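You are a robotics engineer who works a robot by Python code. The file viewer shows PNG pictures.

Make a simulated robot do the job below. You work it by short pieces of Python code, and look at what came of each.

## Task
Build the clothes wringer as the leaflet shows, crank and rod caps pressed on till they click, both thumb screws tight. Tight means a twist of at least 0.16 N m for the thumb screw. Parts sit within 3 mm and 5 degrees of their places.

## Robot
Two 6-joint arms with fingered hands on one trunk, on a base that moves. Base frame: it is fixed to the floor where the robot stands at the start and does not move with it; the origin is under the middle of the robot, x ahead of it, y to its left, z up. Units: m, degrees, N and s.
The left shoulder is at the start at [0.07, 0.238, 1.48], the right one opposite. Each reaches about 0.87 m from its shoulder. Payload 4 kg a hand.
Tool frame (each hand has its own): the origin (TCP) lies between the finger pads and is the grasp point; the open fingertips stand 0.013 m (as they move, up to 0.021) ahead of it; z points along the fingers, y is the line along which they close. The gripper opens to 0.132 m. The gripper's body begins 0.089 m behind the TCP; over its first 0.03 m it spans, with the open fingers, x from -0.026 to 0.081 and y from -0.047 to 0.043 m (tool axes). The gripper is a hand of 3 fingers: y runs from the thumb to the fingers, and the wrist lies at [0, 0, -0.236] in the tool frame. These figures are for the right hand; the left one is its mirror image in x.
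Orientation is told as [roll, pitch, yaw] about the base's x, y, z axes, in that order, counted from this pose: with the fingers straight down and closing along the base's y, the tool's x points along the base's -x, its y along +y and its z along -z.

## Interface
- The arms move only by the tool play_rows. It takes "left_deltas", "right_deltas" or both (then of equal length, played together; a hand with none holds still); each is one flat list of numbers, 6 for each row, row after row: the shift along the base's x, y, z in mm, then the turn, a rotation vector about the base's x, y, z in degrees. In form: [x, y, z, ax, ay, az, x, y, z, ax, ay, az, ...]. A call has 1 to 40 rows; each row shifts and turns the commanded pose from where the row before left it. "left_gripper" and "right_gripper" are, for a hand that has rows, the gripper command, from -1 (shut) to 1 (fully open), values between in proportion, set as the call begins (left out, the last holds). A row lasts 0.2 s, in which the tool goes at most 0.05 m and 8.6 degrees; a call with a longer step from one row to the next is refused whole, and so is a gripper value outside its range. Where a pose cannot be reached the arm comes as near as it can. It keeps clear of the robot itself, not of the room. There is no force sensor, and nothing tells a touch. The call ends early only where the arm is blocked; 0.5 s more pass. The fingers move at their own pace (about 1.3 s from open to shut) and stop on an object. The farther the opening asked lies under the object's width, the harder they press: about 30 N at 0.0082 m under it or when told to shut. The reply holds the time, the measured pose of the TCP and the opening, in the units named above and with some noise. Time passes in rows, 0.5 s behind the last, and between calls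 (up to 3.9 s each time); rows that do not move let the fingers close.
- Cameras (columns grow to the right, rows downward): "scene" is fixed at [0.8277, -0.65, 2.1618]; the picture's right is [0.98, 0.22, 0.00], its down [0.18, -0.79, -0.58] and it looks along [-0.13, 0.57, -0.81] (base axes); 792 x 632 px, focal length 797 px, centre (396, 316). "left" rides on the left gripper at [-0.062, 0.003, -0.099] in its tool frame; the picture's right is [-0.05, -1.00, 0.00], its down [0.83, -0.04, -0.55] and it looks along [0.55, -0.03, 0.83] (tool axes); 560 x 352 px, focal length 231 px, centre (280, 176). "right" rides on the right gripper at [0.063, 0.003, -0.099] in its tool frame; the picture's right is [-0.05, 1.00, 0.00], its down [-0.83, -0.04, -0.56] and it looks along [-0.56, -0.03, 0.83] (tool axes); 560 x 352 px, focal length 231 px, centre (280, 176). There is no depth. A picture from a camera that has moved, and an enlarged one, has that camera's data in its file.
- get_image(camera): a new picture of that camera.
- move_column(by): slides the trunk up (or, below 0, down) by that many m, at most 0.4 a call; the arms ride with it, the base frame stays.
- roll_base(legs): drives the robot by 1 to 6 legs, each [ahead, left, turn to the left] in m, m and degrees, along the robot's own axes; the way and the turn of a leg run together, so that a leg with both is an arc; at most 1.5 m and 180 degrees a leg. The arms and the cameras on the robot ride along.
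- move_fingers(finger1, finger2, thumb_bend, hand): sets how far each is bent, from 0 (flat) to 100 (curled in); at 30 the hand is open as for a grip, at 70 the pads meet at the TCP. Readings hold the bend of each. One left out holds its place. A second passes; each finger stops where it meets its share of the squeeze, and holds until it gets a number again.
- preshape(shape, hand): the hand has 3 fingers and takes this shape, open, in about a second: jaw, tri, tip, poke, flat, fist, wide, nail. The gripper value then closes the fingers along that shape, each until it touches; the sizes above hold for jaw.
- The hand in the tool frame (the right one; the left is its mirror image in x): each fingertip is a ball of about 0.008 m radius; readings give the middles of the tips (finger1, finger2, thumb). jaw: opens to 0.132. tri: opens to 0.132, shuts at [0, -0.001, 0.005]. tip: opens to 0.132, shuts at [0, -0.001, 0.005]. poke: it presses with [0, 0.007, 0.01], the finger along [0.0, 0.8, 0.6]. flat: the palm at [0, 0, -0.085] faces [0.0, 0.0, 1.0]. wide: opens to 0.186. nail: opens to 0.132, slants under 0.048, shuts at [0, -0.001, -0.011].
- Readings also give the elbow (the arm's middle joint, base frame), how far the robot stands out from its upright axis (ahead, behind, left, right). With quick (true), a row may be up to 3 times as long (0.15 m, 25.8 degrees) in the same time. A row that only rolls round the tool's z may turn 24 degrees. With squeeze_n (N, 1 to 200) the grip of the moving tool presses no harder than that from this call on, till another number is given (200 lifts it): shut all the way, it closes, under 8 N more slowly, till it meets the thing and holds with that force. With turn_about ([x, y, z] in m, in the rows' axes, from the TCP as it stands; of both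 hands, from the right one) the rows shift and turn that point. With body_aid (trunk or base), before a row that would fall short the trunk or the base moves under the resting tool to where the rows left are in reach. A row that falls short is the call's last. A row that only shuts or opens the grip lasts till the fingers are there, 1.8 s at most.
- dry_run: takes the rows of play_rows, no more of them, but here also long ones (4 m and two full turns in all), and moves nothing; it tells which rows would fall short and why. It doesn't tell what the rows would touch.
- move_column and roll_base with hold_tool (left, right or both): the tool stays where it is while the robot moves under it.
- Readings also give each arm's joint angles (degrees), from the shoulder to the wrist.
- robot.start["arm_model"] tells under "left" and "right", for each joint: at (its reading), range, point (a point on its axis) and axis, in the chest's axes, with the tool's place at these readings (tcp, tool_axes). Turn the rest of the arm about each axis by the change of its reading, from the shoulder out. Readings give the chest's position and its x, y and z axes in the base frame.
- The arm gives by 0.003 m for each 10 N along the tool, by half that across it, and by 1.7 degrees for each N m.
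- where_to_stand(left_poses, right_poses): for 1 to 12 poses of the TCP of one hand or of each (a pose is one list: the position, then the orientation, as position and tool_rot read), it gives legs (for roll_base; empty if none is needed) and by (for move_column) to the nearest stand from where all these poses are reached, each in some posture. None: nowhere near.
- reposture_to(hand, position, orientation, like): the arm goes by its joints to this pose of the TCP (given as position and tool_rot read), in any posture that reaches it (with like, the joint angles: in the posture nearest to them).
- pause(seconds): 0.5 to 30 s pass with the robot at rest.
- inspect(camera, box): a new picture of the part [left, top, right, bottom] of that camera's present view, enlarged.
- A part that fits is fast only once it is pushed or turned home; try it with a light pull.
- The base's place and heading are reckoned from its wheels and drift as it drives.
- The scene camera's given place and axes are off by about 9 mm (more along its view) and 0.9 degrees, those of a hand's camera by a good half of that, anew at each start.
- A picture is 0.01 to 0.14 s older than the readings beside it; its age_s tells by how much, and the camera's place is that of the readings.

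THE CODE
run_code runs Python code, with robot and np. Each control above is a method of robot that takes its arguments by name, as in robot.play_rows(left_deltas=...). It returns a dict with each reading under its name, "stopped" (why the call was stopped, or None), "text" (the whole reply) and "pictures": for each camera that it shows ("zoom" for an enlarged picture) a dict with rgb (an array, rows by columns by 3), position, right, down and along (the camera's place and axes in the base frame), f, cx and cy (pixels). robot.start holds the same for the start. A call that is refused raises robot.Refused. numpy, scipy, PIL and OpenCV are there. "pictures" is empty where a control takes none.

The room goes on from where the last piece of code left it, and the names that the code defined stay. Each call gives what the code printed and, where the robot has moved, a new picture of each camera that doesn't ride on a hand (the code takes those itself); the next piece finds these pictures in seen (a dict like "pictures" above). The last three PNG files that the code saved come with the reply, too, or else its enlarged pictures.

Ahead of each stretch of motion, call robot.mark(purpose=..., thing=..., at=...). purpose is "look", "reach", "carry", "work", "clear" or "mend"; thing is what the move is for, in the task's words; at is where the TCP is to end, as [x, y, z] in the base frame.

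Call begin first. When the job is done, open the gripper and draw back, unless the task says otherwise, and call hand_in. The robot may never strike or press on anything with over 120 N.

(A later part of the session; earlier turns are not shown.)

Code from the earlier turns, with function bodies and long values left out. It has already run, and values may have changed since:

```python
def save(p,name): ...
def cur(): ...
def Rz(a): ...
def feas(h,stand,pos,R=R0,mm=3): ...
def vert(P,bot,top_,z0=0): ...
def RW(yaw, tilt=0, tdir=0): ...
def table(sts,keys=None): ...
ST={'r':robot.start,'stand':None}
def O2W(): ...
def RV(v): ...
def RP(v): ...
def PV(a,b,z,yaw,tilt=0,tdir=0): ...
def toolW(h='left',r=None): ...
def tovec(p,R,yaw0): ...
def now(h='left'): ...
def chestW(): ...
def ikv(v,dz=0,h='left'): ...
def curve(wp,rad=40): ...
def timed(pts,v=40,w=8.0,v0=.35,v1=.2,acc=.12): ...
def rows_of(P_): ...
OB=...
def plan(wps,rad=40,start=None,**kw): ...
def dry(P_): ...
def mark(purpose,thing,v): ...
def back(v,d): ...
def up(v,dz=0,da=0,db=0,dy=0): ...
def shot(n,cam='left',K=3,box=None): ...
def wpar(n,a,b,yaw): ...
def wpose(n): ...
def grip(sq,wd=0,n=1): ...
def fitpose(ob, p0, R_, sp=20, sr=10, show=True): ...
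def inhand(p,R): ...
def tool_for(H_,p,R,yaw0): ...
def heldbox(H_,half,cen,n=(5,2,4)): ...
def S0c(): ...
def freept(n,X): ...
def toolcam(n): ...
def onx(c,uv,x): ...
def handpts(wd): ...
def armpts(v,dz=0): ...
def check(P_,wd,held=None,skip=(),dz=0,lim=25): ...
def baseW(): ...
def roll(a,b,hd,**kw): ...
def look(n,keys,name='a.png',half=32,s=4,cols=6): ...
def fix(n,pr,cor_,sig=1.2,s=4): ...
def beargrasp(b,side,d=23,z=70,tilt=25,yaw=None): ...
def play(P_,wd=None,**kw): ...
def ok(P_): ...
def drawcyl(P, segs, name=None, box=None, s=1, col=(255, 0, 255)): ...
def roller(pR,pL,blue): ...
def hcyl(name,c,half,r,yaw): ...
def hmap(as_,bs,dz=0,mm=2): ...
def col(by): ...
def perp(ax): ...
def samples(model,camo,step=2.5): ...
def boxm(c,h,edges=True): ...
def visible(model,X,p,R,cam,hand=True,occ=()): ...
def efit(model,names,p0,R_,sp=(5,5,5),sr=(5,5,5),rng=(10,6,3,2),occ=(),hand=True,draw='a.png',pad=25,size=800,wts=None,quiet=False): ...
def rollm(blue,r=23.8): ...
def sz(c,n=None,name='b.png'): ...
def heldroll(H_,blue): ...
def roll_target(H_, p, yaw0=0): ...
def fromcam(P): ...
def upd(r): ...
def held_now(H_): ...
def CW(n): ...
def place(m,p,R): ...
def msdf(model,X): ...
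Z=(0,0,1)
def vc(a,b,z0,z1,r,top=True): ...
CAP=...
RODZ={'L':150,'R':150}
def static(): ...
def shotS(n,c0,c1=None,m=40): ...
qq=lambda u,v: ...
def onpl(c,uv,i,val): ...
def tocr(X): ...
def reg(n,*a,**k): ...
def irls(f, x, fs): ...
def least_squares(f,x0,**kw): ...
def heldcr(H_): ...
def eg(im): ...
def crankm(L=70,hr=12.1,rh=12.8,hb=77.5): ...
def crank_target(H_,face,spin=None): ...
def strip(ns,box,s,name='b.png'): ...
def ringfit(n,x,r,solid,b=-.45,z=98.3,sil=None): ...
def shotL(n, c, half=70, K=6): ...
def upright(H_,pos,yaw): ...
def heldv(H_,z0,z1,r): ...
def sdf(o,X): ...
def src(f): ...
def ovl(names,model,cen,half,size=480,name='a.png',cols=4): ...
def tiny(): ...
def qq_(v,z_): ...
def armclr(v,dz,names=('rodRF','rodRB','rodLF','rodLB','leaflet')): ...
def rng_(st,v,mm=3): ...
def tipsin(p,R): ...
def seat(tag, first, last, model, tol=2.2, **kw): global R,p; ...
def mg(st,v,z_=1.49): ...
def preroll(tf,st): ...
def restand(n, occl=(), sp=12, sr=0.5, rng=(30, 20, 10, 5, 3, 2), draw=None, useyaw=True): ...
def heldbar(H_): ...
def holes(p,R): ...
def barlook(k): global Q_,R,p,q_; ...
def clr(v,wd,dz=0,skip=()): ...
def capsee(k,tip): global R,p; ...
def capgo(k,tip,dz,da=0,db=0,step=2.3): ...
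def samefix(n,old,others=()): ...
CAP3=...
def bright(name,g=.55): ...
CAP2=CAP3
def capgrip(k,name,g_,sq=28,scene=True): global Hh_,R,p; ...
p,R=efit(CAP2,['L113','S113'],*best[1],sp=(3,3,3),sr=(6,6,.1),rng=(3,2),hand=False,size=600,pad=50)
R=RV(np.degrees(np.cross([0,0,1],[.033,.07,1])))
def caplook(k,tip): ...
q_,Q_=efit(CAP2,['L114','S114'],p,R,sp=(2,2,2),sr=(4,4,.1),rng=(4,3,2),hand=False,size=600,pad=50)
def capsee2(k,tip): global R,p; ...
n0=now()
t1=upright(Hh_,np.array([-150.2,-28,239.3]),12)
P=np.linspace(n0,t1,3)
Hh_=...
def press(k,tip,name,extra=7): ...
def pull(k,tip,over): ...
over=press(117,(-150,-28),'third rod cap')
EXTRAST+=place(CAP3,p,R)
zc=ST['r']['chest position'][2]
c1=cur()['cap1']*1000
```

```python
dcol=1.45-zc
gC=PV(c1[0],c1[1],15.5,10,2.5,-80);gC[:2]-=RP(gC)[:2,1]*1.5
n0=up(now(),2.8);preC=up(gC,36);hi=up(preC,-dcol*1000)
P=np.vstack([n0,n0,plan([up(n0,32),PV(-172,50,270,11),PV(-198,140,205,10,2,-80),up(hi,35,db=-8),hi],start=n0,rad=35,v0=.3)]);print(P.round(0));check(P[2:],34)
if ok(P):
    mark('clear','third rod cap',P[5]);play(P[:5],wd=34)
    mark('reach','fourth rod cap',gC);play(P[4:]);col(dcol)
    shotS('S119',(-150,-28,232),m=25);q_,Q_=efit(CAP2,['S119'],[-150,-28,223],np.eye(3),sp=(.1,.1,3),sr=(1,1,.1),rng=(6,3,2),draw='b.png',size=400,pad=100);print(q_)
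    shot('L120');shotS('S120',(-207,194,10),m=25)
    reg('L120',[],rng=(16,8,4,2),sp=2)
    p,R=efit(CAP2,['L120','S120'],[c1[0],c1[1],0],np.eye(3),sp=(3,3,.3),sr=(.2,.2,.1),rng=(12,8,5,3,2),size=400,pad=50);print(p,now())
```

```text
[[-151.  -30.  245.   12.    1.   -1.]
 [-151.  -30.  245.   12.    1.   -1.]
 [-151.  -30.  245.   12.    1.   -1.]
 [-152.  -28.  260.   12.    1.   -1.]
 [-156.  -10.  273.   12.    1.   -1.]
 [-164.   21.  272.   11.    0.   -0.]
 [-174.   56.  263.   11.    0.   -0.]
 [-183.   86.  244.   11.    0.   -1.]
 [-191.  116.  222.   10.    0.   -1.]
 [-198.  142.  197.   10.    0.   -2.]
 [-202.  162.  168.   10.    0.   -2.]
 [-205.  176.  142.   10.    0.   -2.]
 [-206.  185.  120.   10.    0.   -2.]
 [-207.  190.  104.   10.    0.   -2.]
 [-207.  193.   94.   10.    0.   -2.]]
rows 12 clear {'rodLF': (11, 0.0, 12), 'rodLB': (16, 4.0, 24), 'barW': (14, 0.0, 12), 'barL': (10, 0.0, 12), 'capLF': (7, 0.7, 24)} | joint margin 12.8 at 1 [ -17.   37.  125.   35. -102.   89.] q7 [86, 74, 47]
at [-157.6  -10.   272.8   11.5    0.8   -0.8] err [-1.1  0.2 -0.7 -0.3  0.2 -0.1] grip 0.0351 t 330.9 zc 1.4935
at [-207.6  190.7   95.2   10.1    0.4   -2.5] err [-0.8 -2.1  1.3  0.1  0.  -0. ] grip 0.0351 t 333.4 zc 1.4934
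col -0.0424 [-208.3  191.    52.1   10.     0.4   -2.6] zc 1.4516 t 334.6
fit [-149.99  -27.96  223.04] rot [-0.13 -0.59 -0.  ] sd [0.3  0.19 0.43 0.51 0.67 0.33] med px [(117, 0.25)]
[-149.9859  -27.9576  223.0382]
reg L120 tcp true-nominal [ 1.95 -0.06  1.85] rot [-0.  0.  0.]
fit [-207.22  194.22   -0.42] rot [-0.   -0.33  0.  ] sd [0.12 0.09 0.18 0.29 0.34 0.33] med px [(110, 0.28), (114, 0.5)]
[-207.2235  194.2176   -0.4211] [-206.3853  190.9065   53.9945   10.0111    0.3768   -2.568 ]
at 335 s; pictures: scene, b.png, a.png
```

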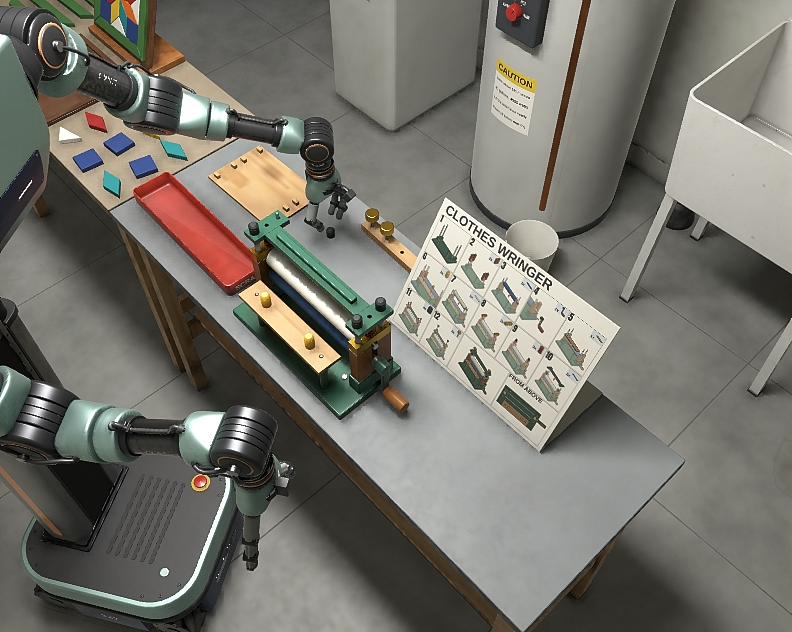

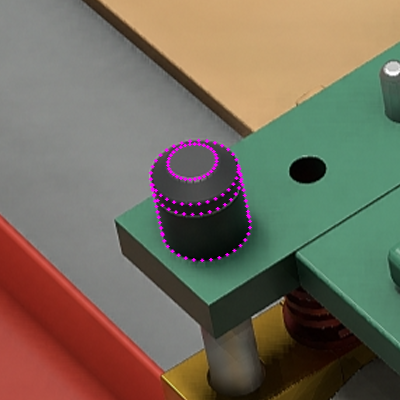

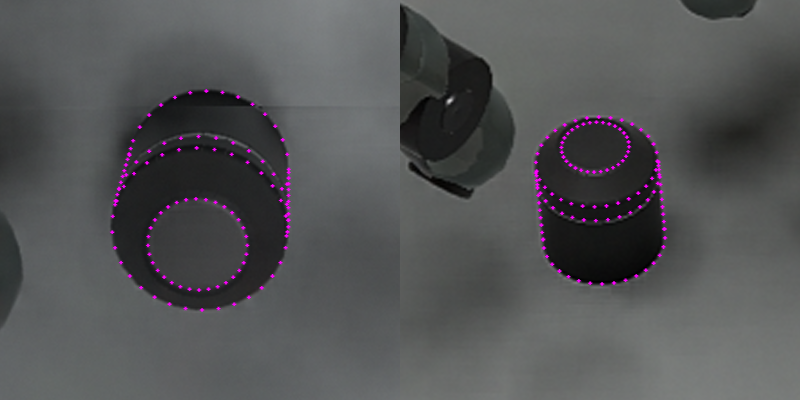

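```python
p[2]=0;zc=ST['r']['chest position'][2]
if capgrip(121,'cap1',gC,sq=14):
    import shutil;shutil.copy('a.png','b.png')
    held=heldv(Hh_,0,22,10);t1=upright(Hh_,np.array([-150,28,242.]),10);n0=now();print(t1)
    P=plan([up(n0,60),PV(-195,165,165,10,2,-80),PV(-170,95,262,10,2,-80),up(t1,12,db=12),t1],rad=30,v0=.2,v1=.2);print(P.round(0));check(P,14,held,skip=('table',));print(ok(P))
```

```text
at [-207.6  192.9   15.3   10.     0.4   -2.5] err [-0.7  0.4 -0.2  0.   0.  -0.1] grip 0.0351 t 336.6 zc 1.4515
reg L121a tcp true-nominal [ 1.46  0.32 -0.16] rot [-0. -0. -0.]
fit [-206.88  194.31    0.38] rot [0.03 0.09 0.  ] sd [0.18 0.09 0.3  0.29 0.34 0.33] med px [(109, 0.44)]
open [0.6 1.  4.8] [[8.2, 25.4, 10.7], [-15.2, 21.7, 11.2], [5.3, -26.1, 9.9]]
grip 0.0116 [67.0, 68.0, 66.0] [[-0.0118, 0.0125, 0.0051], [0.0126, 0.0107, 0.0053], [0.0002, -0.0139, 0.0028]] t 338.1 [-207.6  191.9   15.5   10.1    0.4   -2.4]
fit [-206.38  193.45    1.98] rot [ 0.32 -0.04  0.  ] sd [0.18 0.2  0.23 0.6  0.42 0.33] med px [(75, 0.46), (71, 0.56)]
[-0.009   0.6771 13.3508] [-0.003   0.0015  1.    ] [ 0.0016  0.0445 -0.999 ] [[9.6, 13.3, 8.7], [-14.1, 7.3, 8.5], [2.4, -14.8, 9.9]]
[-149.7665   26.7508  255.3075   10.        0.536    -2.4959]
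[[-206.  192.   15.   10.    0.   -2.]
 [-206.  192.   28.   10.    0.   -2.]
 [-206.  192.   49.   10.    0.   -2.]
 [-205.  189.   80.   10.    0.   -2.]
 [-201.  180.  117.   10.    0.   -2.]
 [-196.  167.  154.   10.    0.   -2.]
 [-189.  149.  188.   10.    0.   -2.]
 [-181.  126.  219.   10.    0.   -2.]
 [-173.  103.  248.   10.    0.   -2.]
 [-163.   77.  263.   10.    0.   -2.]
 [-155.   53.  265.   10.    0.   -2.]
 [-151.   36.  262.   10.    1.   -2.]
 [-150.   27.  255.   10.    1.   -2.]]
rows 12 clear {'rodLB': (1, 12.0, 49), 'barL': (16, 12.0, 49), 'capLF': (20, 12.0, 25), 'barW': (23, 12.0, 24)} | joint margin 14.9 at 0 [ 13.  33.  44.  34. -62.  41.] q7 [41, 69, 90]
True
at 338 s; pictures: scene, a.png, b.png
```

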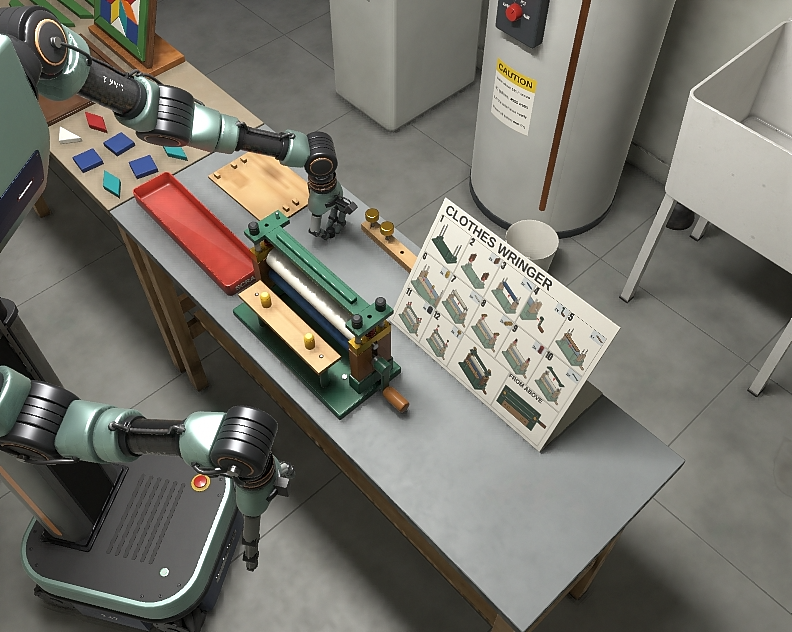

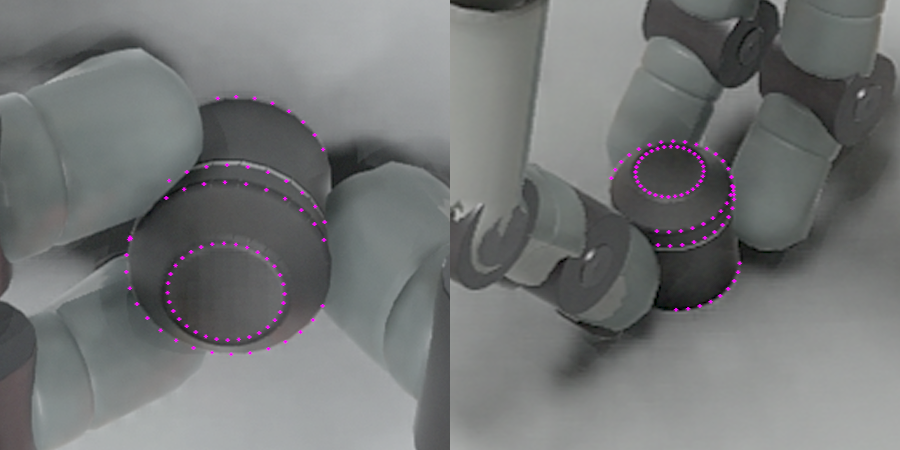

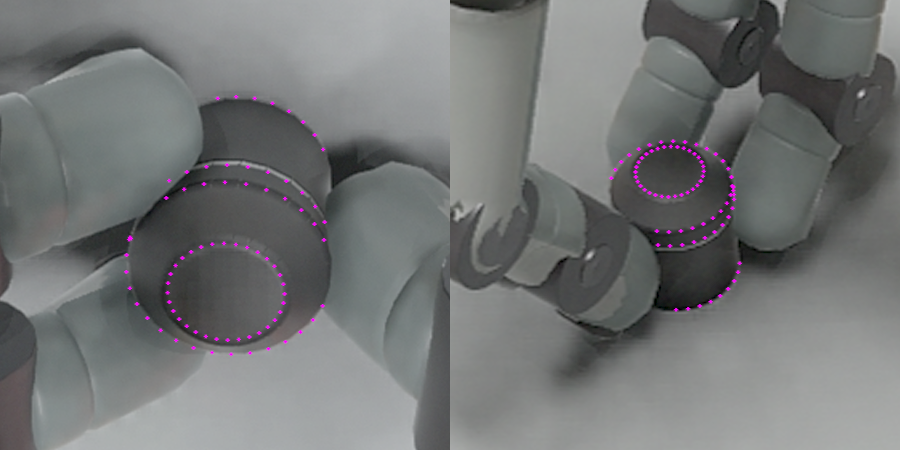

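```python
t1=upright(Hh_,np.array([-150,28,243.]),10)
P=plan([up(n0,60),PV(-195,165,165,10,2,-80),PV(-170,95,264,10,2,-80),up(t1,12,db=10),t1],rad=30,v0=.2,v1=.2)
mark('carry','fourth rod cap',up(t1,-20))
if ok(P): play(P);caplook(122,(-150,28))
```

```text
at [-151.2   25.3  255.7    9.6    0.3   -2.4] err [-1.5 -1.5 -0.6 -0.4 -0.2  0.1] grip 0.0117 t 341.0 zc 1.4515
reg L122 tcp true-nominal [ 0.05  2.39 -1.38] rot [ 0.03 -0.04  0.03]
held [ -1.35   0.88 241.06] [-0.004  0.001  1.   ]
fit  [ -1.49   1.3  241.39] [-0.019  0.02   1.   ] [68.0, 69.0, 66.0]
at 341 s; pictures: scene, a.png
```

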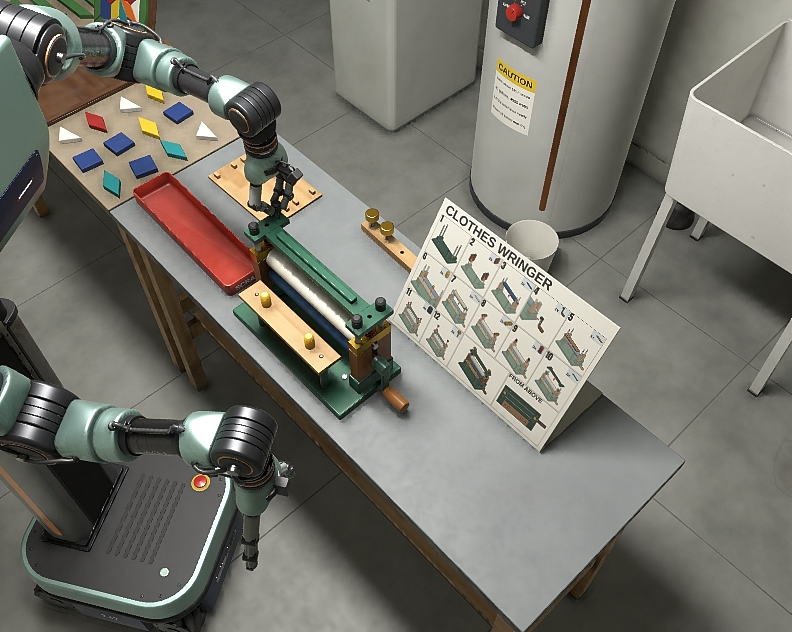

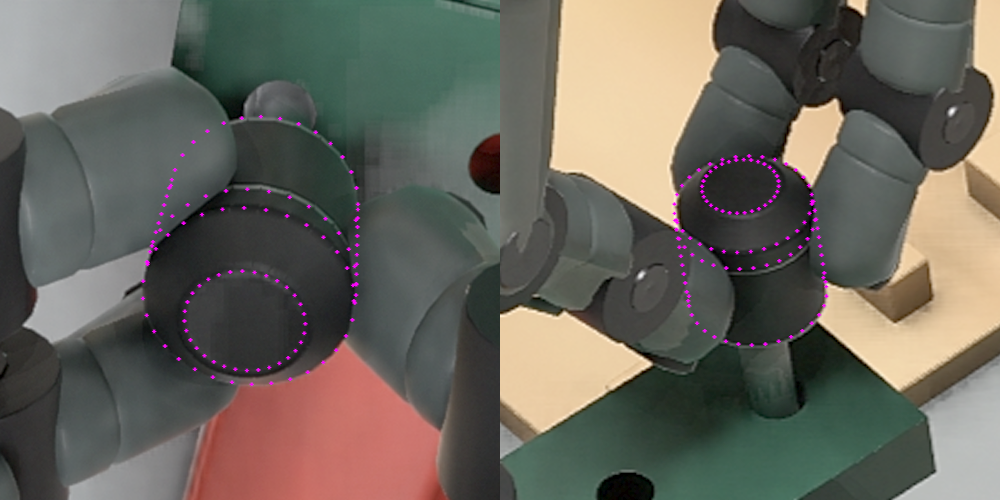

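```python
Hh_=inhand(p,R);e=p-[-150,28,0]
capgo(123,(-150,28),232-p[2],-.8*e[0],-.8*e[1]);Hh_=inhand(p,R)
if p[2]<233.8 and R[2,2]>.997:
    _play0=play
    def play(P_,wd=None,**kw): return _play0(P_,0,squeeze_n=28)
    try: over=press(124,(-150,28),'fourth rod cap')
    finally: play=_play0
    if p[2]<224.2: net=pull(125,(-150,28),over)
```

```text
at [-150.5   25.7  246.1    9.4    0.5   -2.3] err [-0.5 -0.9  1.1 -0.2  0.2  0.2] grip 0.0117 t 342.3 zc 1.4515
reg L123 tcp true-nominal [ 0.49  0.69 -0.29] rot [ 0.04 -0.04  0.06]
held [ -0.3    0.01 232.83] [-0.017  0.022  1.   ]
fit  [ -0.23   0.11 232.84] [-0.023  0.018  1.   ] [68.0, 69.0, 66.0]
at [-150.5   25.9  234.5    9.5    0.8   -2.8] err [-0.6 -0.5  5.2  0.   0.4 -0.4] grip 0.0124 t 343.8 zc 1.4511
reg L124 tcp true-nominal [ 0.68  0.5  -0.15] rot [ 0.03 -0.03  0.05]
held [ -0.18   0.26 221.37] [-0.017  0.01   1.   ]
fit  [ -0.87   0.5  222.3 ] [-0.011  0.002  1.   ] [69.0, 70.0, 66.0]
overtravel 5.051111038406077
at [-150.2   26.9  235.     9.7    0.8   -2.4] err [-0.3  0.5 -9.2  0.1  0.   0.4] grip 0.012 t 344.7 zc 1.4506
reg L125 tcp true-nominal [-0.02 -0.28  0.08] rot [ 0.03 -0.02  0.05]
held [ -0.53   0.34 222.13] [-0.017  0.017  1.   ]
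fit  [ -0.85   0.45 222.23] [-0.015 -0.002  1.   ] [69.0, 70.0, 66.0]
rose 0.7759294894784716 of 9.851111038406078
at 345 s; pictures: scene, a.png
```

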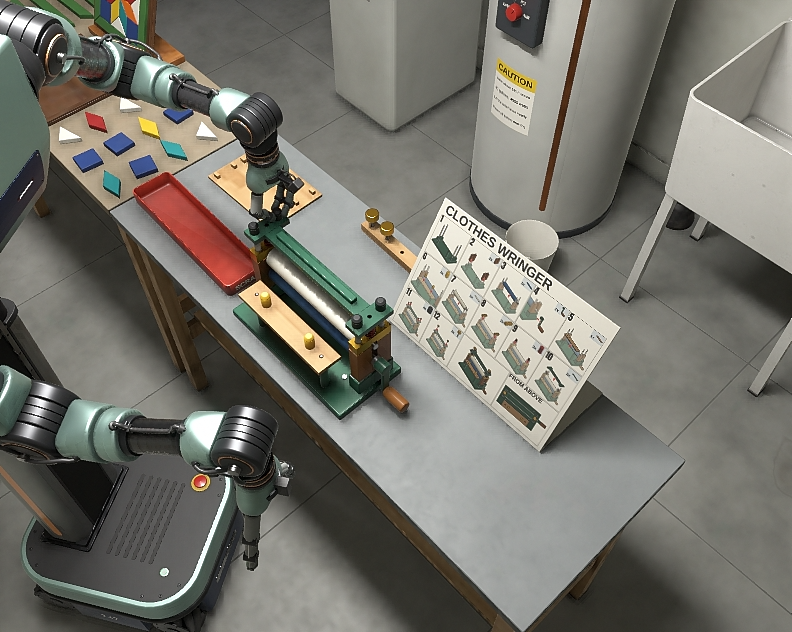

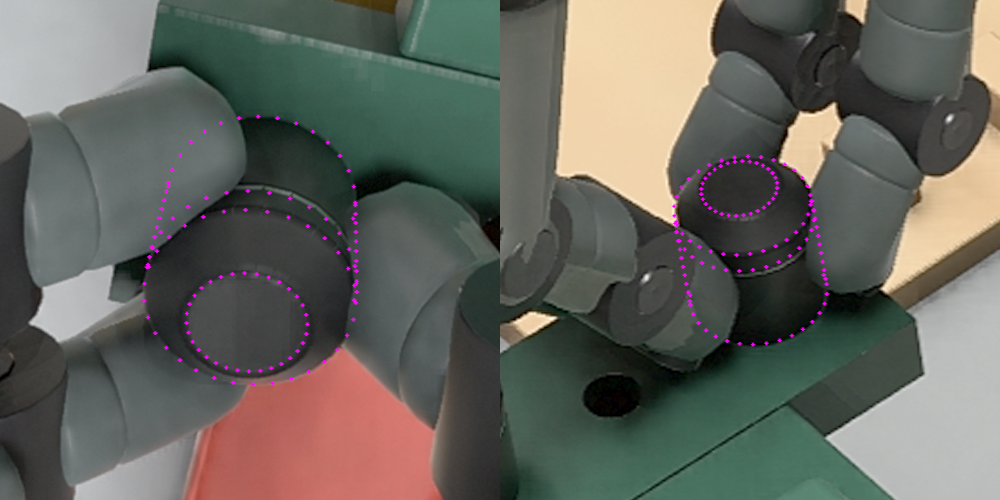

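```python
OB['capLB']=('c',-150,28,10,222,245);EXTRAST[:]=[e for e in EXTRAST if not(e[0]=='circ' and abs(e[1][0]+150)<2 and abs(e[1][1]-28)<2)]
EXTRAST+=place(CAP3,np.array([-150.3,28.2,222.8]),np.eye(3));RODZ['L']=240;zc=ST['r']['chest position'][2]
k1=cur()['sc1']*1000;k2=cur()['sc2']*1000
for z_ in (1.31,1.33,1.35,1.37,1.42,1.49):
    print(z_,'sc1',qq_(PV(k1[0],k1[1],64,0),z_),'sc2',qq_(PV(k2[0],k2[1],64,0),z_),'L',[qq_(PV(-150,0,z,0),z_) for z in (262,292)])
print('R',[qq_(PV(150,0,z,0),1.49) for z in (262,292)])
sz((-123,270,45),name='a.png')
r=robot.inspect(camera='scene',box=[455,345,505,400]);save(r['pictures']['zoom'],'b.png')
```

```text
1.31 sc1 ([27.0, 42.0, 55.0, 36.0, -90.0, 34.0], 25) sc2 ([35.0, 35.0, 48.0, 28.0, -89.0, 34.0], 20) L [None, None]
1.33 sc1 ([28.0, 40.0, 52.0, 35.0, -86.0, 32.0], 23) sc2 ([36.0, 34.0, 44.0, 27.0, -86.0, 32.0], 15) L [None, None]
1.35 sc1 ([29.0, 38.0, 47.0, 33.0, -83.0, 31.0], 18) sc2 ([38.0, 33.0, 38.0, 25.0, -82.0, 31.0], 9) L [None, None]
1.37 sc1 ([31.0, 37.0, 41.0, 32.0, -79.0, 29.0], 12) sc2 ([41.0, 31.0, 30.0, 24.0, -77.0, 28.0], 1) L [([-12.0, 77.0, 133.0, 72.0, -90.0, 98.0], 3), None]
1.42 sc1 None sc2 None L [([-13.0, 59.0, 129.0, 58.0, -98.0, 89.0], 15), ([-12.0, 69.0, 132.0, 66.0, -94.0, 94.0], 11)]
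1.49 sc1 None sc2 None L [([-15.0, 44.0, 122.0, 42.0, -98.0, 77.0], 17), ([-14.0, 50.0, 125.0, 48.0, -99.0, 82.0], 16)]
R [([34.0, -5.0, 68.0, -5.0, -102.0, 58.0], 13), ([35.0, -6.0, 72.0, -5.0, -107.0, 58.0], 8)]
at 345 s; pictures: a.png, b.png
```

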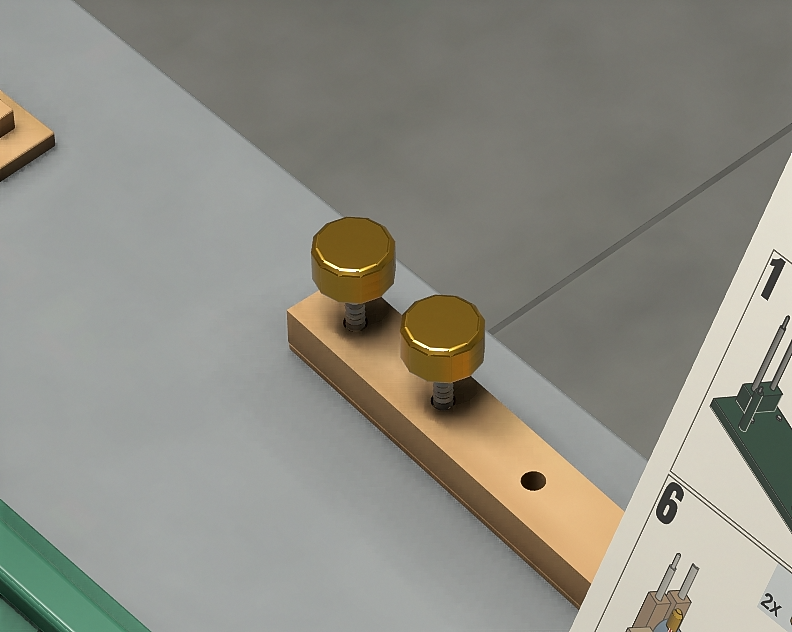

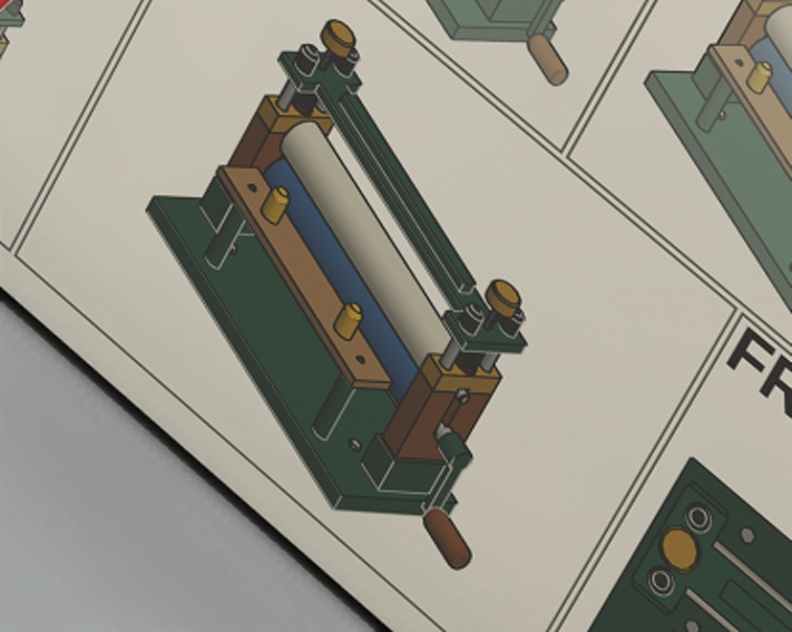

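```python
dcol=1.372-zc
gK=PV(k1[0],k1[1],65,15);preK=up(gK,38);hi=up(preK,-dcol*1000)
n0=up(now(),4)
P=np.vstack([n0,plan([up(n0,32),PV(-150,110,268,11),up(hi,22,db=-45),hi],start=n0,rad=35,v0=.3)]);print(P.round(0));check(P[1:4],34);check(P[3:],46);check(np.linspace(preK,gK,3),46,dz=dcol)
if ok(P):
    mark('clear','fourth rod cap',P[3]);play(P[:4],wd=34)
    mark('reach','thumb screw',gK);play(P[3:],wd=46);col(dcol)
    shotS('S126',(-150,28,232),m=25);q_,Q_=efit(CAP2,['S126'],[-150,28,223],np.eye(3),sp=(.1,.1,3),sr=(1,1,.1),rng=(6,3,2),draw=None);print(q_)
    shot('L127');shotS('S127',(-148,270,20),(-97,268,70),m=25)
    KN=[('scyl',(0,0,-16),(0,0,0),15.8),('circ',(0,0,0),Z,14.6),('circ',(0,0,-1.3),Z,15.8),('circ',(0,0,-16),Z,15.8),('cyl',(0,0,-43),(0,0,-17),3.8)]
    ovl(['L127','S127'],place(KN,np.r_[k1,65.5],np.eye(3))+place(KN,np.r_[k2,65.5],np.eye(3)),(-125,270,50),62,size=800)
```

```text
[[-150.   27.  239.   10.    1.   -2.]
 [-150.   27.  239.   10.    1.   -2.]
 [-150.   29.  255.   10.    1.   -2.]
 [-150.   50.  269.   10.    1.   -2.]
 [-150.   85.  269.   11.    0.   -1.]
 [-150.  123.  259.   12.    0.   -0.]
 [-149.  158.  241.   13.    0.    0.]
 [-149.  192.  222.   14.    0.    0.]
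 [-149.  221.  207.   15.    0.    0.]
 [-149.  244.  195.   15.    0.    0.]
 [-149.  260.  187.   15.    0.    0.]
 [-149.  271.  182.   15.    0.    0.]]
rows 2 clear {'rodLF': (13, 0.0, 25), 'rodLB': (10, 0.3, 24), 'spL': (18, 0.0, 24), 'barW': (9, 0.0, 24), 'barL': (3, 0.0, 24), 'capLF': (5, 0.0, 26), 'capLB': (3, 1.3, 24)} | joint margin 16.4 at 1 [-12.  51. 122.  48. -99.  90.] q7 [88, 90, 90]
rows 8 clear {'rodLB': (18, 0.3, 24), 'capLB': (10, 0.3, 24)} | joint margin 18.4 at 0 [-10.  56. 120.  53. -97.  90.] q7 [90, 65, 47]
rows 2 clear {'sc1': (6, 2.0, 0)} | joint margin 12.1 at 2 [ 31.  37.  41.  32. -79.  43.] q7 [47, 45, 43]
at [-149.3   50.4  269.    10.2    0.5   -2. ] err [ 0.8  0.8 -0.2  0.2 -0.1 -0.3] grip 0.0353 t 346.6 zc 1.4509
at [-149.5  270.7  181.8   14.8   -0.1   -0.1] err [-0.9  0.1  0.2 -0.2 -0.1 -0.1] grip 0.0466 t 348.8 zc 1.451
col -0.0786 [-148.7  269.2  104.3   14.8   -0.2   -0.1] zc 1.3727 t 350.3
fit [-149.99   28.03  223.05] rot [-0.03 -0.6  -0.  ] sd [0.29 0.2  0.43 0.54 0.68 0.33] med px [(116, 0.26)]
[-149.9933   28.026   223.049 ]
at 350 s; pictures: scene, a.png
```

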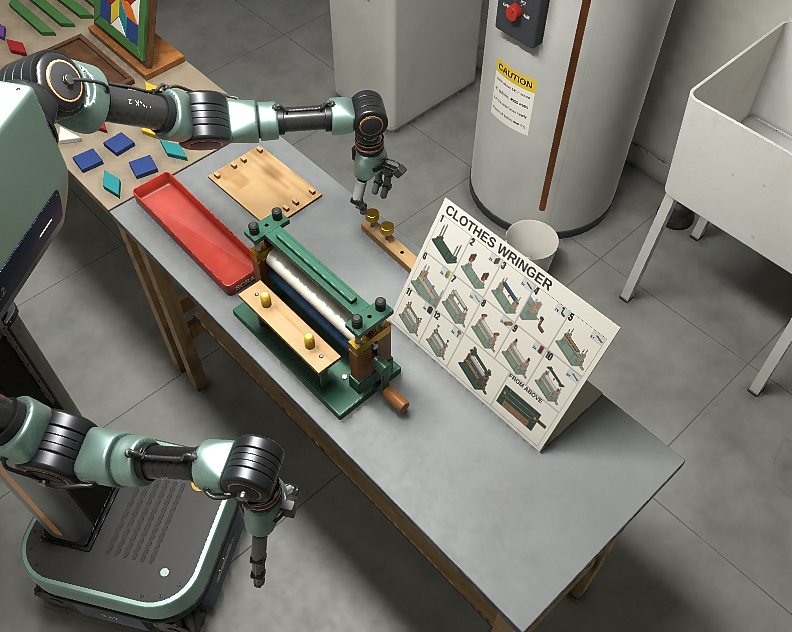

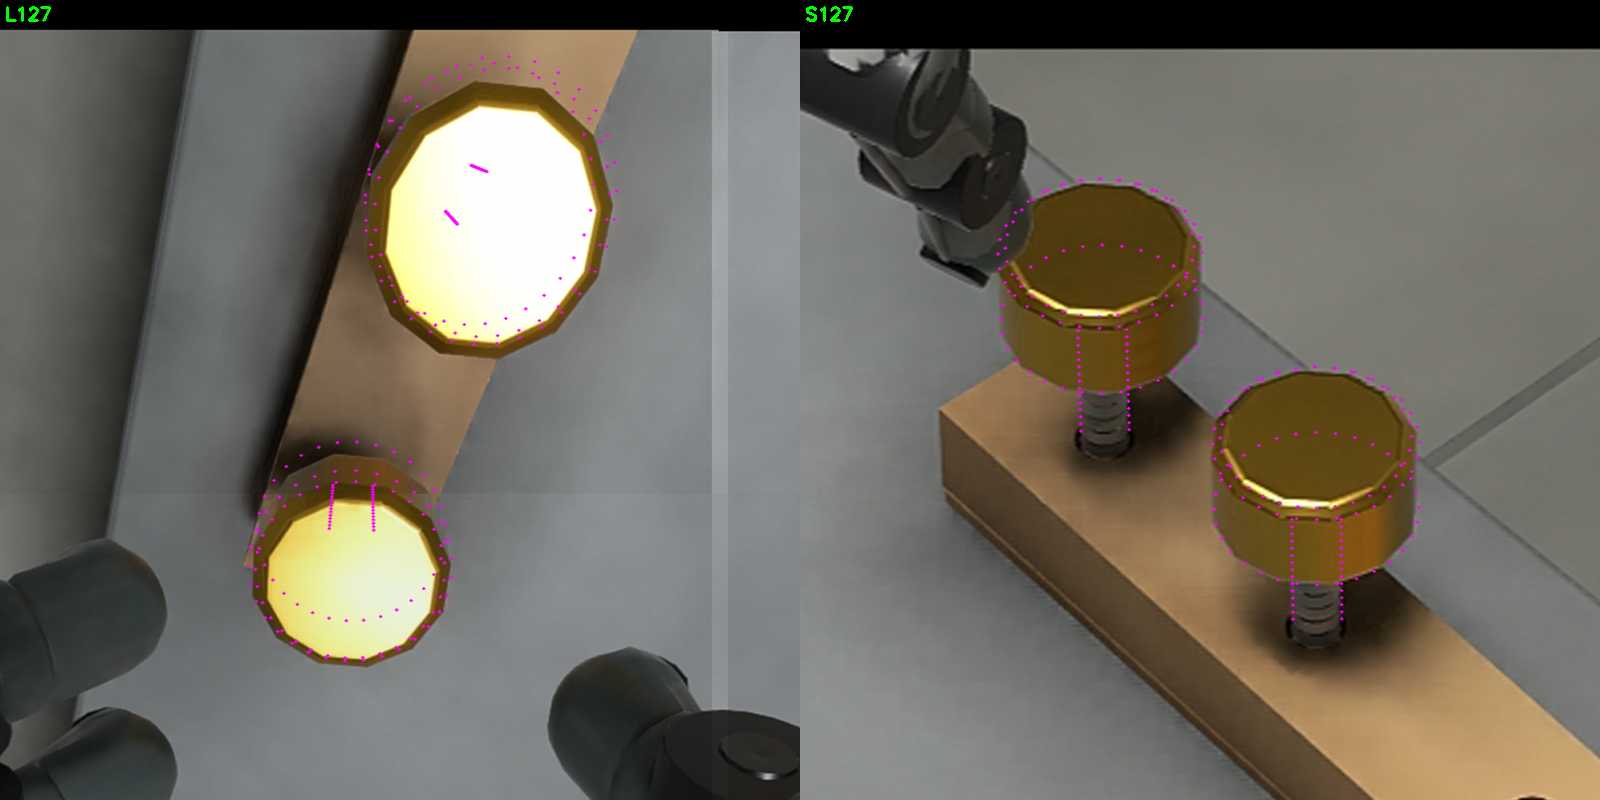

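```python
def knob(ro=15.8,ri=14.4,ch=1.4,th=16,shank=None):
    V=lambda r,z:[np.array([r*np.cos(t),r*np.sin(t),z]) for t in np.radians(np.arange(13)*30)]
    m=[('scyl',(0,0,-th),(0,0,-.3),ri-.3),('scyl',(0,0,-th),(0,0,-ch-.2),ro*.955)]
    for r,z in((ri,0),(ro,-ch),(ro,-th)):
        v=V(r,z);m+=[('line',a*.9+b*.1,a*.1+b*.9) for a,b in zip(v[:-1],v[1:])]
    if shank: m+=[('cyl',(0,0,-shank),(0,0,-th-1),3.7)]
    return m
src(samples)
for ro in (15.5,15.8,16.1):
  for k_ in (k1,k2):
    r_=[efit(knob(ro,ro-1.4),['S127'],np.r_[k_,65],Rz(y),sp=(3,3,.2),sr=(1,1,10),rng=(5,3,2),draw=None,quiet=True) for y in (0,)]
    efit(knob(ro,ro-1.4),['S127'],*r_[0],sp=(3,3,.2),sr=(1,1,10),rng=(2,),draw=None);print(ro,np.degrees(np.arctan2(r_[0][1][1,0],r_[0][1][0,0])))
tiny()
```

```text
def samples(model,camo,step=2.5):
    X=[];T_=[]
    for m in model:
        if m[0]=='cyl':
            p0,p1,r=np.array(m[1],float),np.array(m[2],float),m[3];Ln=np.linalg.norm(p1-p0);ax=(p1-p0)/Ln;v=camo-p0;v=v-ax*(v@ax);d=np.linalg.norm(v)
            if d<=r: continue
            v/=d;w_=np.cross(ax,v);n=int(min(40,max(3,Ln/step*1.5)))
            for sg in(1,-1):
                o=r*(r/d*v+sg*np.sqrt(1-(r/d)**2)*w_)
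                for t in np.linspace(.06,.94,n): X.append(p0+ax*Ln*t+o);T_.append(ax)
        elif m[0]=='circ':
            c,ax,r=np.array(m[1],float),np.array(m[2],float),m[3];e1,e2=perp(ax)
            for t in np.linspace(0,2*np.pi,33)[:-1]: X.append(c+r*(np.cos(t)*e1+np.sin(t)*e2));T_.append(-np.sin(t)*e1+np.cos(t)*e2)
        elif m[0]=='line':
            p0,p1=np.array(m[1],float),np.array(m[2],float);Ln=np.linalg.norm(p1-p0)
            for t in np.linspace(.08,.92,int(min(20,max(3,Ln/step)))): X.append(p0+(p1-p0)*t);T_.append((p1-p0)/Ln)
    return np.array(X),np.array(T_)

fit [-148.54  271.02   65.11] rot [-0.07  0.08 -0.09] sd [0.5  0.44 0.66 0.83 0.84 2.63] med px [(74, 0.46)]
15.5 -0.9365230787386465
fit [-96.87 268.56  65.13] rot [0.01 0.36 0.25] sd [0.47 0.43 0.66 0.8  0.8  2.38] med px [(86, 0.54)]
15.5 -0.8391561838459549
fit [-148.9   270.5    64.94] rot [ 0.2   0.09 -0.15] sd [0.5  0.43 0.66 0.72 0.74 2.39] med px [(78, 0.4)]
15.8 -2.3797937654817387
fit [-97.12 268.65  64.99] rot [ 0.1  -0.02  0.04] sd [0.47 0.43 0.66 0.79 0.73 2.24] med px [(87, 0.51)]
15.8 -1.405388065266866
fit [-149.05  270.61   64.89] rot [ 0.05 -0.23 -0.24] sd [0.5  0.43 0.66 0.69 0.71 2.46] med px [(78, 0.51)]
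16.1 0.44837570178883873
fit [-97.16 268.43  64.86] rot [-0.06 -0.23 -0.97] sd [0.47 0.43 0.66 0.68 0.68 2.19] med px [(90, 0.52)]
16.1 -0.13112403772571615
at 350 s; pictures: a.png
```

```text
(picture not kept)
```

```python
KN=knob(15.75,14.2,1.5)
K1=np.array([-148.9,270.6,65.]);K2=np.array([-97.1,268.6,65.])
_keep=list(EXTRAST);EXTRAST+=place(KN,K1,Rz(-1.5))+place(KN,K2,Rz(-1.5))
reg('L127',[],rng=(24,16,8,4,2),sp=3,draw=None);print(now())
p,R=efit(KN,['L127','S127'],K1,Rz(-1.5),sp=(2,2,2),sr=(1,1,10),rng=(5,3,2),size=600);print(p,np.degrees(np.arctan2(R[1,0],R[0,0])))
q_,Q_=efit(KN,['L127','S127'],K2,Rz(-1.5),sp=(2,2,2),sr=(1,1,10),rng=(5,3,2),size=500,draw='b.png');print(q_,np.degrees(np.arctan2(Q_[1,0],Q_[0,0])))
```

```text
reg L127 tcp true-nominal [ 1.47  0.7  -0.59] rot [ 0.03  0.01 -0.  ]
[-147.2759  269.8935  103.7399   14.8092   -0.1761   -0.161 ]
fit [-148.79  270.76   64.74] rot [ 0.57 -0.18 -1.11] sd [0.1  0.08 0.17 0.53 0.46 1.18] med px [(66, 0.45), (77, 0.53)]
[-148.788   270.7605   64.7421] -2.6118391604854705
fit [-97.26 268.56  64.74] rot [-0.94 -0.57 -1.05] sd [0.05 0.05 0.12 0.44 0.52 0.79] med px [(81, 0.45), (93, 0.42)]
[-97.2625 268.557   64.744 ] -2.5486209012236385
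at 350 s; pictures: a.png, b.png
```

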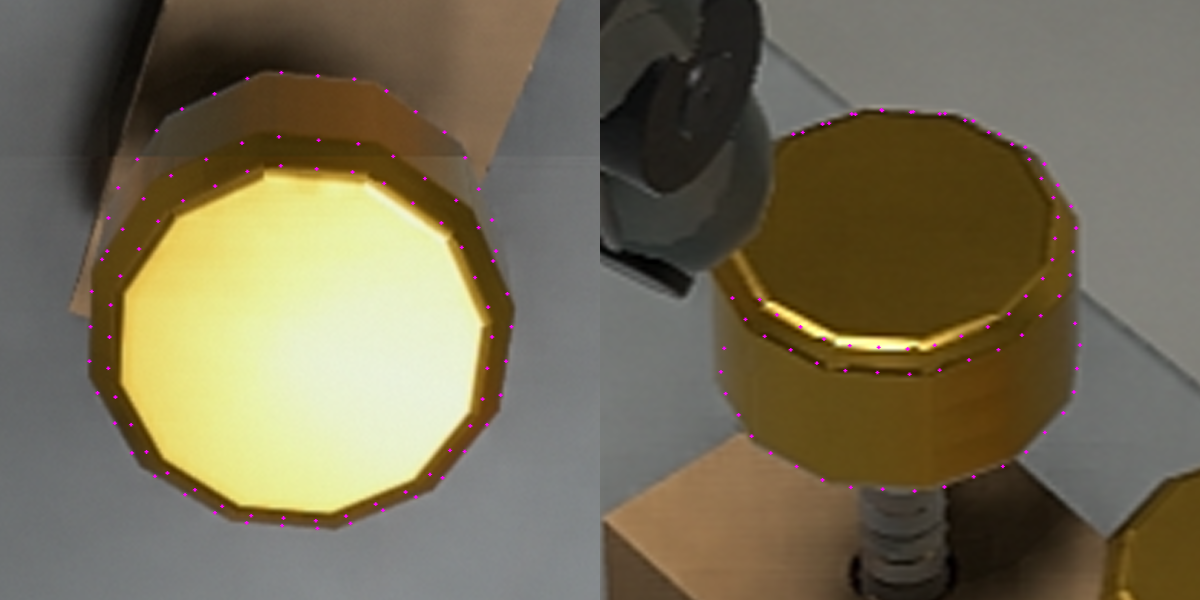

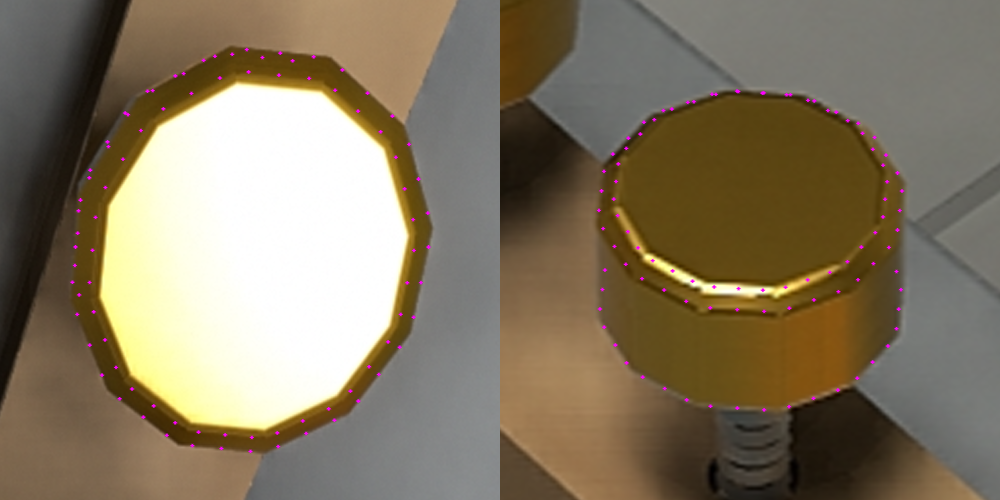

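```python
KN=knob(15.85,13.6,2.3);K1=p.copy();K2=q_.copy();YK=-2.5
EXTRAST[:]=_keep+place(KN,K1,Rz(YK))+place(KN,K2,Rz(YK))
def knobgrip(k,K,name,rest,sq=16):
    global p,R,Hh_
    g_=PV(K[0],K[1],K[2]-2.8,YK+15);g_[:2]-=RP(g_)[:2,1]*1.6
    P=plan([up(g_,20),g_],v=11,v0=.5,v1=.25,rad=5)
    if not ok(P): return False
    play(P)
    shot('L%da'%k);reg('L%da'%k,[],rng=(24,16,8,4,2),sp=3)
    p,R=efit(KN,['L%da'%k],K,Rz(YK),sp=(2,2,2),sr=(1,1,3),rng=(5,3,2),draw=None);T_=tipsin(p,np.eye(3));h=inhand(p,R)[0];print('open',h.round(1),T_.tolist())
    if abs(h[0])>2 or abs(T_[:,2].mean()+8)>2.8: tiny();return False
    grip(sq);OB.pop(name,None);EXTRAST[:]=_keep+rest
    shot('L%d'%k);shotS('S%d'%k,K-[0,0,20],m=25);samefix('L%d'%k,'L%da'%k)
    p,R=efit(KN+[('cyl',(0,0,-43),(0,0,-17),3.7)],['L%d'%k,'S%d'%k],p,R,sp=(2,2,2),sr=(3,3,5),rng=(8,5,3,2),size=500,pad=60);Hh_=inhand(p,R);print(Hh_[0],R[:,2],Hh_[1][:,2],tipsin(p,np.eye(3)).tolist());return True
knobgrip(128,K1,'sc1',place(KN,K2,Rz(YK)))
```

```text
at [-149.9  268.8   62.4   13.1   -0.1    0.1] err [-1.5 -0.4  0.5  0.6 -0.1  0.1] grip 0.0466 t 351.8 zc 1.3727
reg L128a tcp true-nominal [ 1.27 -0.39 -0.81] rot [-0.    0.   -0.01]
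fit [-148.83  270.71   64.79] rot [ 0.07 -0.19 -0.08] sd [0.13 0.07 0.25 0.48 0.39 0.91] med px [(81, 0.49)]
open [-0.4  2.3 -3.2] [[5.3, 30.4, -7.9], [-18.1, 25.6, -8.0], [7.4, -34.1, -7.7]]
grip 0.0251 [63.0, 63.0, 62.0] [[-0.013, 0.0193, 0.0056], [0.0131, 0.0189, 0.0047], [-0.0003, -0.0209, 0.0044]] t 353.5 [-149.8  268.9   62.1   13.1   -0.1    0.1]
fit [-148.82  269.23   65.33] rot [1.12 0.7  0.65] sd [0.11 0.07 0.17 0.44 0.36 1.11] med px [(64, 0.83), (71, 0.54)]
[ 0.1085  0.7883 -4.0652] [ 0.009  -0.0207  0.9997] [-0.0054 -0.0238 -0.9997] [[8.6, 21.0, -9.7], [-16.7, 14.7, -8.8], [5.3, -21.0, -8.4]]
at 354 s; pictures: scene, a.png
```

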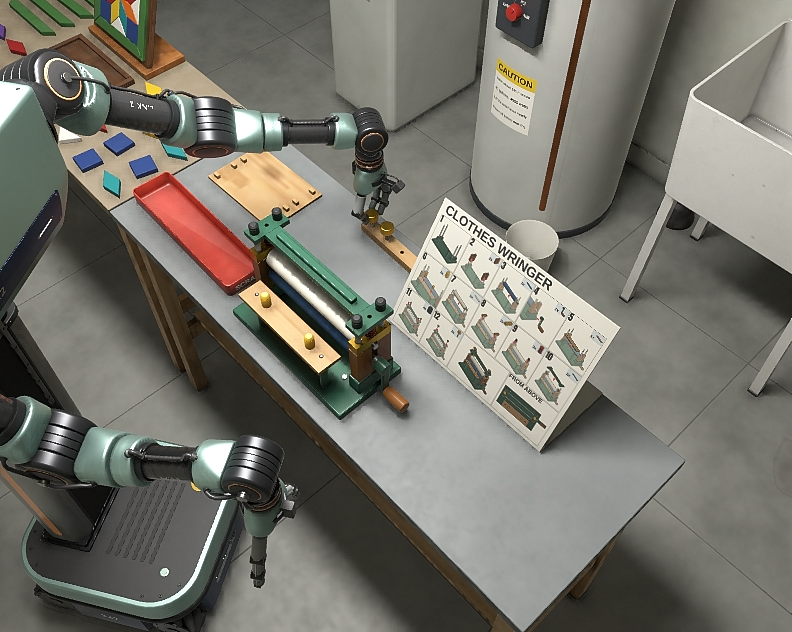

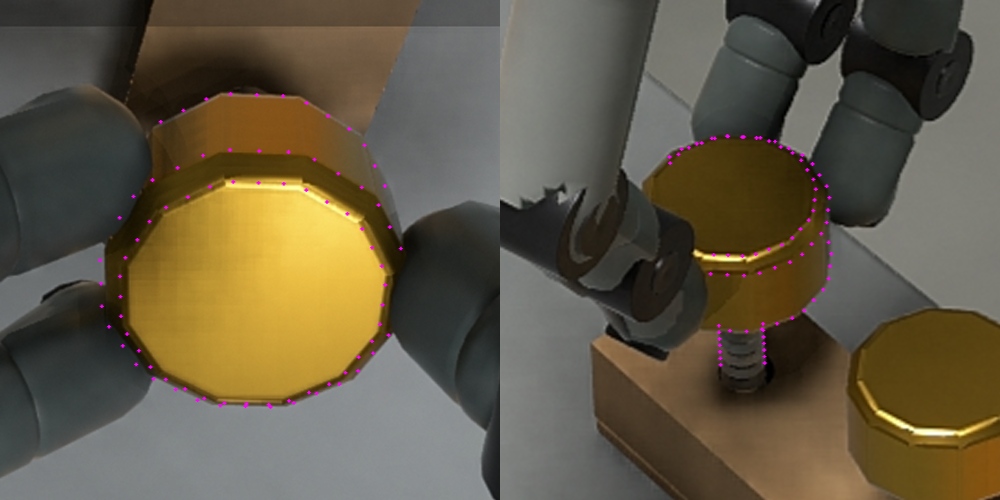

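```python
zc=ST['r']['chest position'][2];mark('carry','thumb screw',PV(-150,0,272,87));col(1.445-zc);zc=ST['r']['chest position'][2]
shot('L129');shotS('S129',(-148,270,75),(-148,270,135),m=25);reg('L129',place(KN,*held_now(Hh_)),rng=(24,16,8,4,2),sp=3)
p,R=efit(KN+[('cyl',(0,0,-55),(0,0,-17),3.7)],['L129','S129'],*held_now(Hh_),sp=(2,2,2),sr=(3,3,5),rng=(8,5,3,2),draw=None);H2=inhand(p,R);print(H2[0],H2[1][:,2])
ovl(['S129'],place(KN+[('circ',(0,0,-z),Z,3.7) for z in (55,60,65)],p,R),p+[0,0,-35],42,size=900)
```

```text
col 0.0723 [-151.4  267.2  133.2   13.    -0.2    0.1] zc 1.4435 t 354.9
reg L129 tcp true-nominal [ 2.58  1.43 -0.77] rot [ 0.01  0.   -0.02]
fit [-149.44  269.03  135.99] rot [-0.35 -0.48  0.61] sd [0.1  0.07 0.16 0.23 0.24 1.  ] med px [(69, 0.67), (85, 0.32)]
[ 0.5097  0.532  -3.5709] [ 0.0011 -0.0159 -0.9999]
at 355 s; pictures: scene, a.png
```

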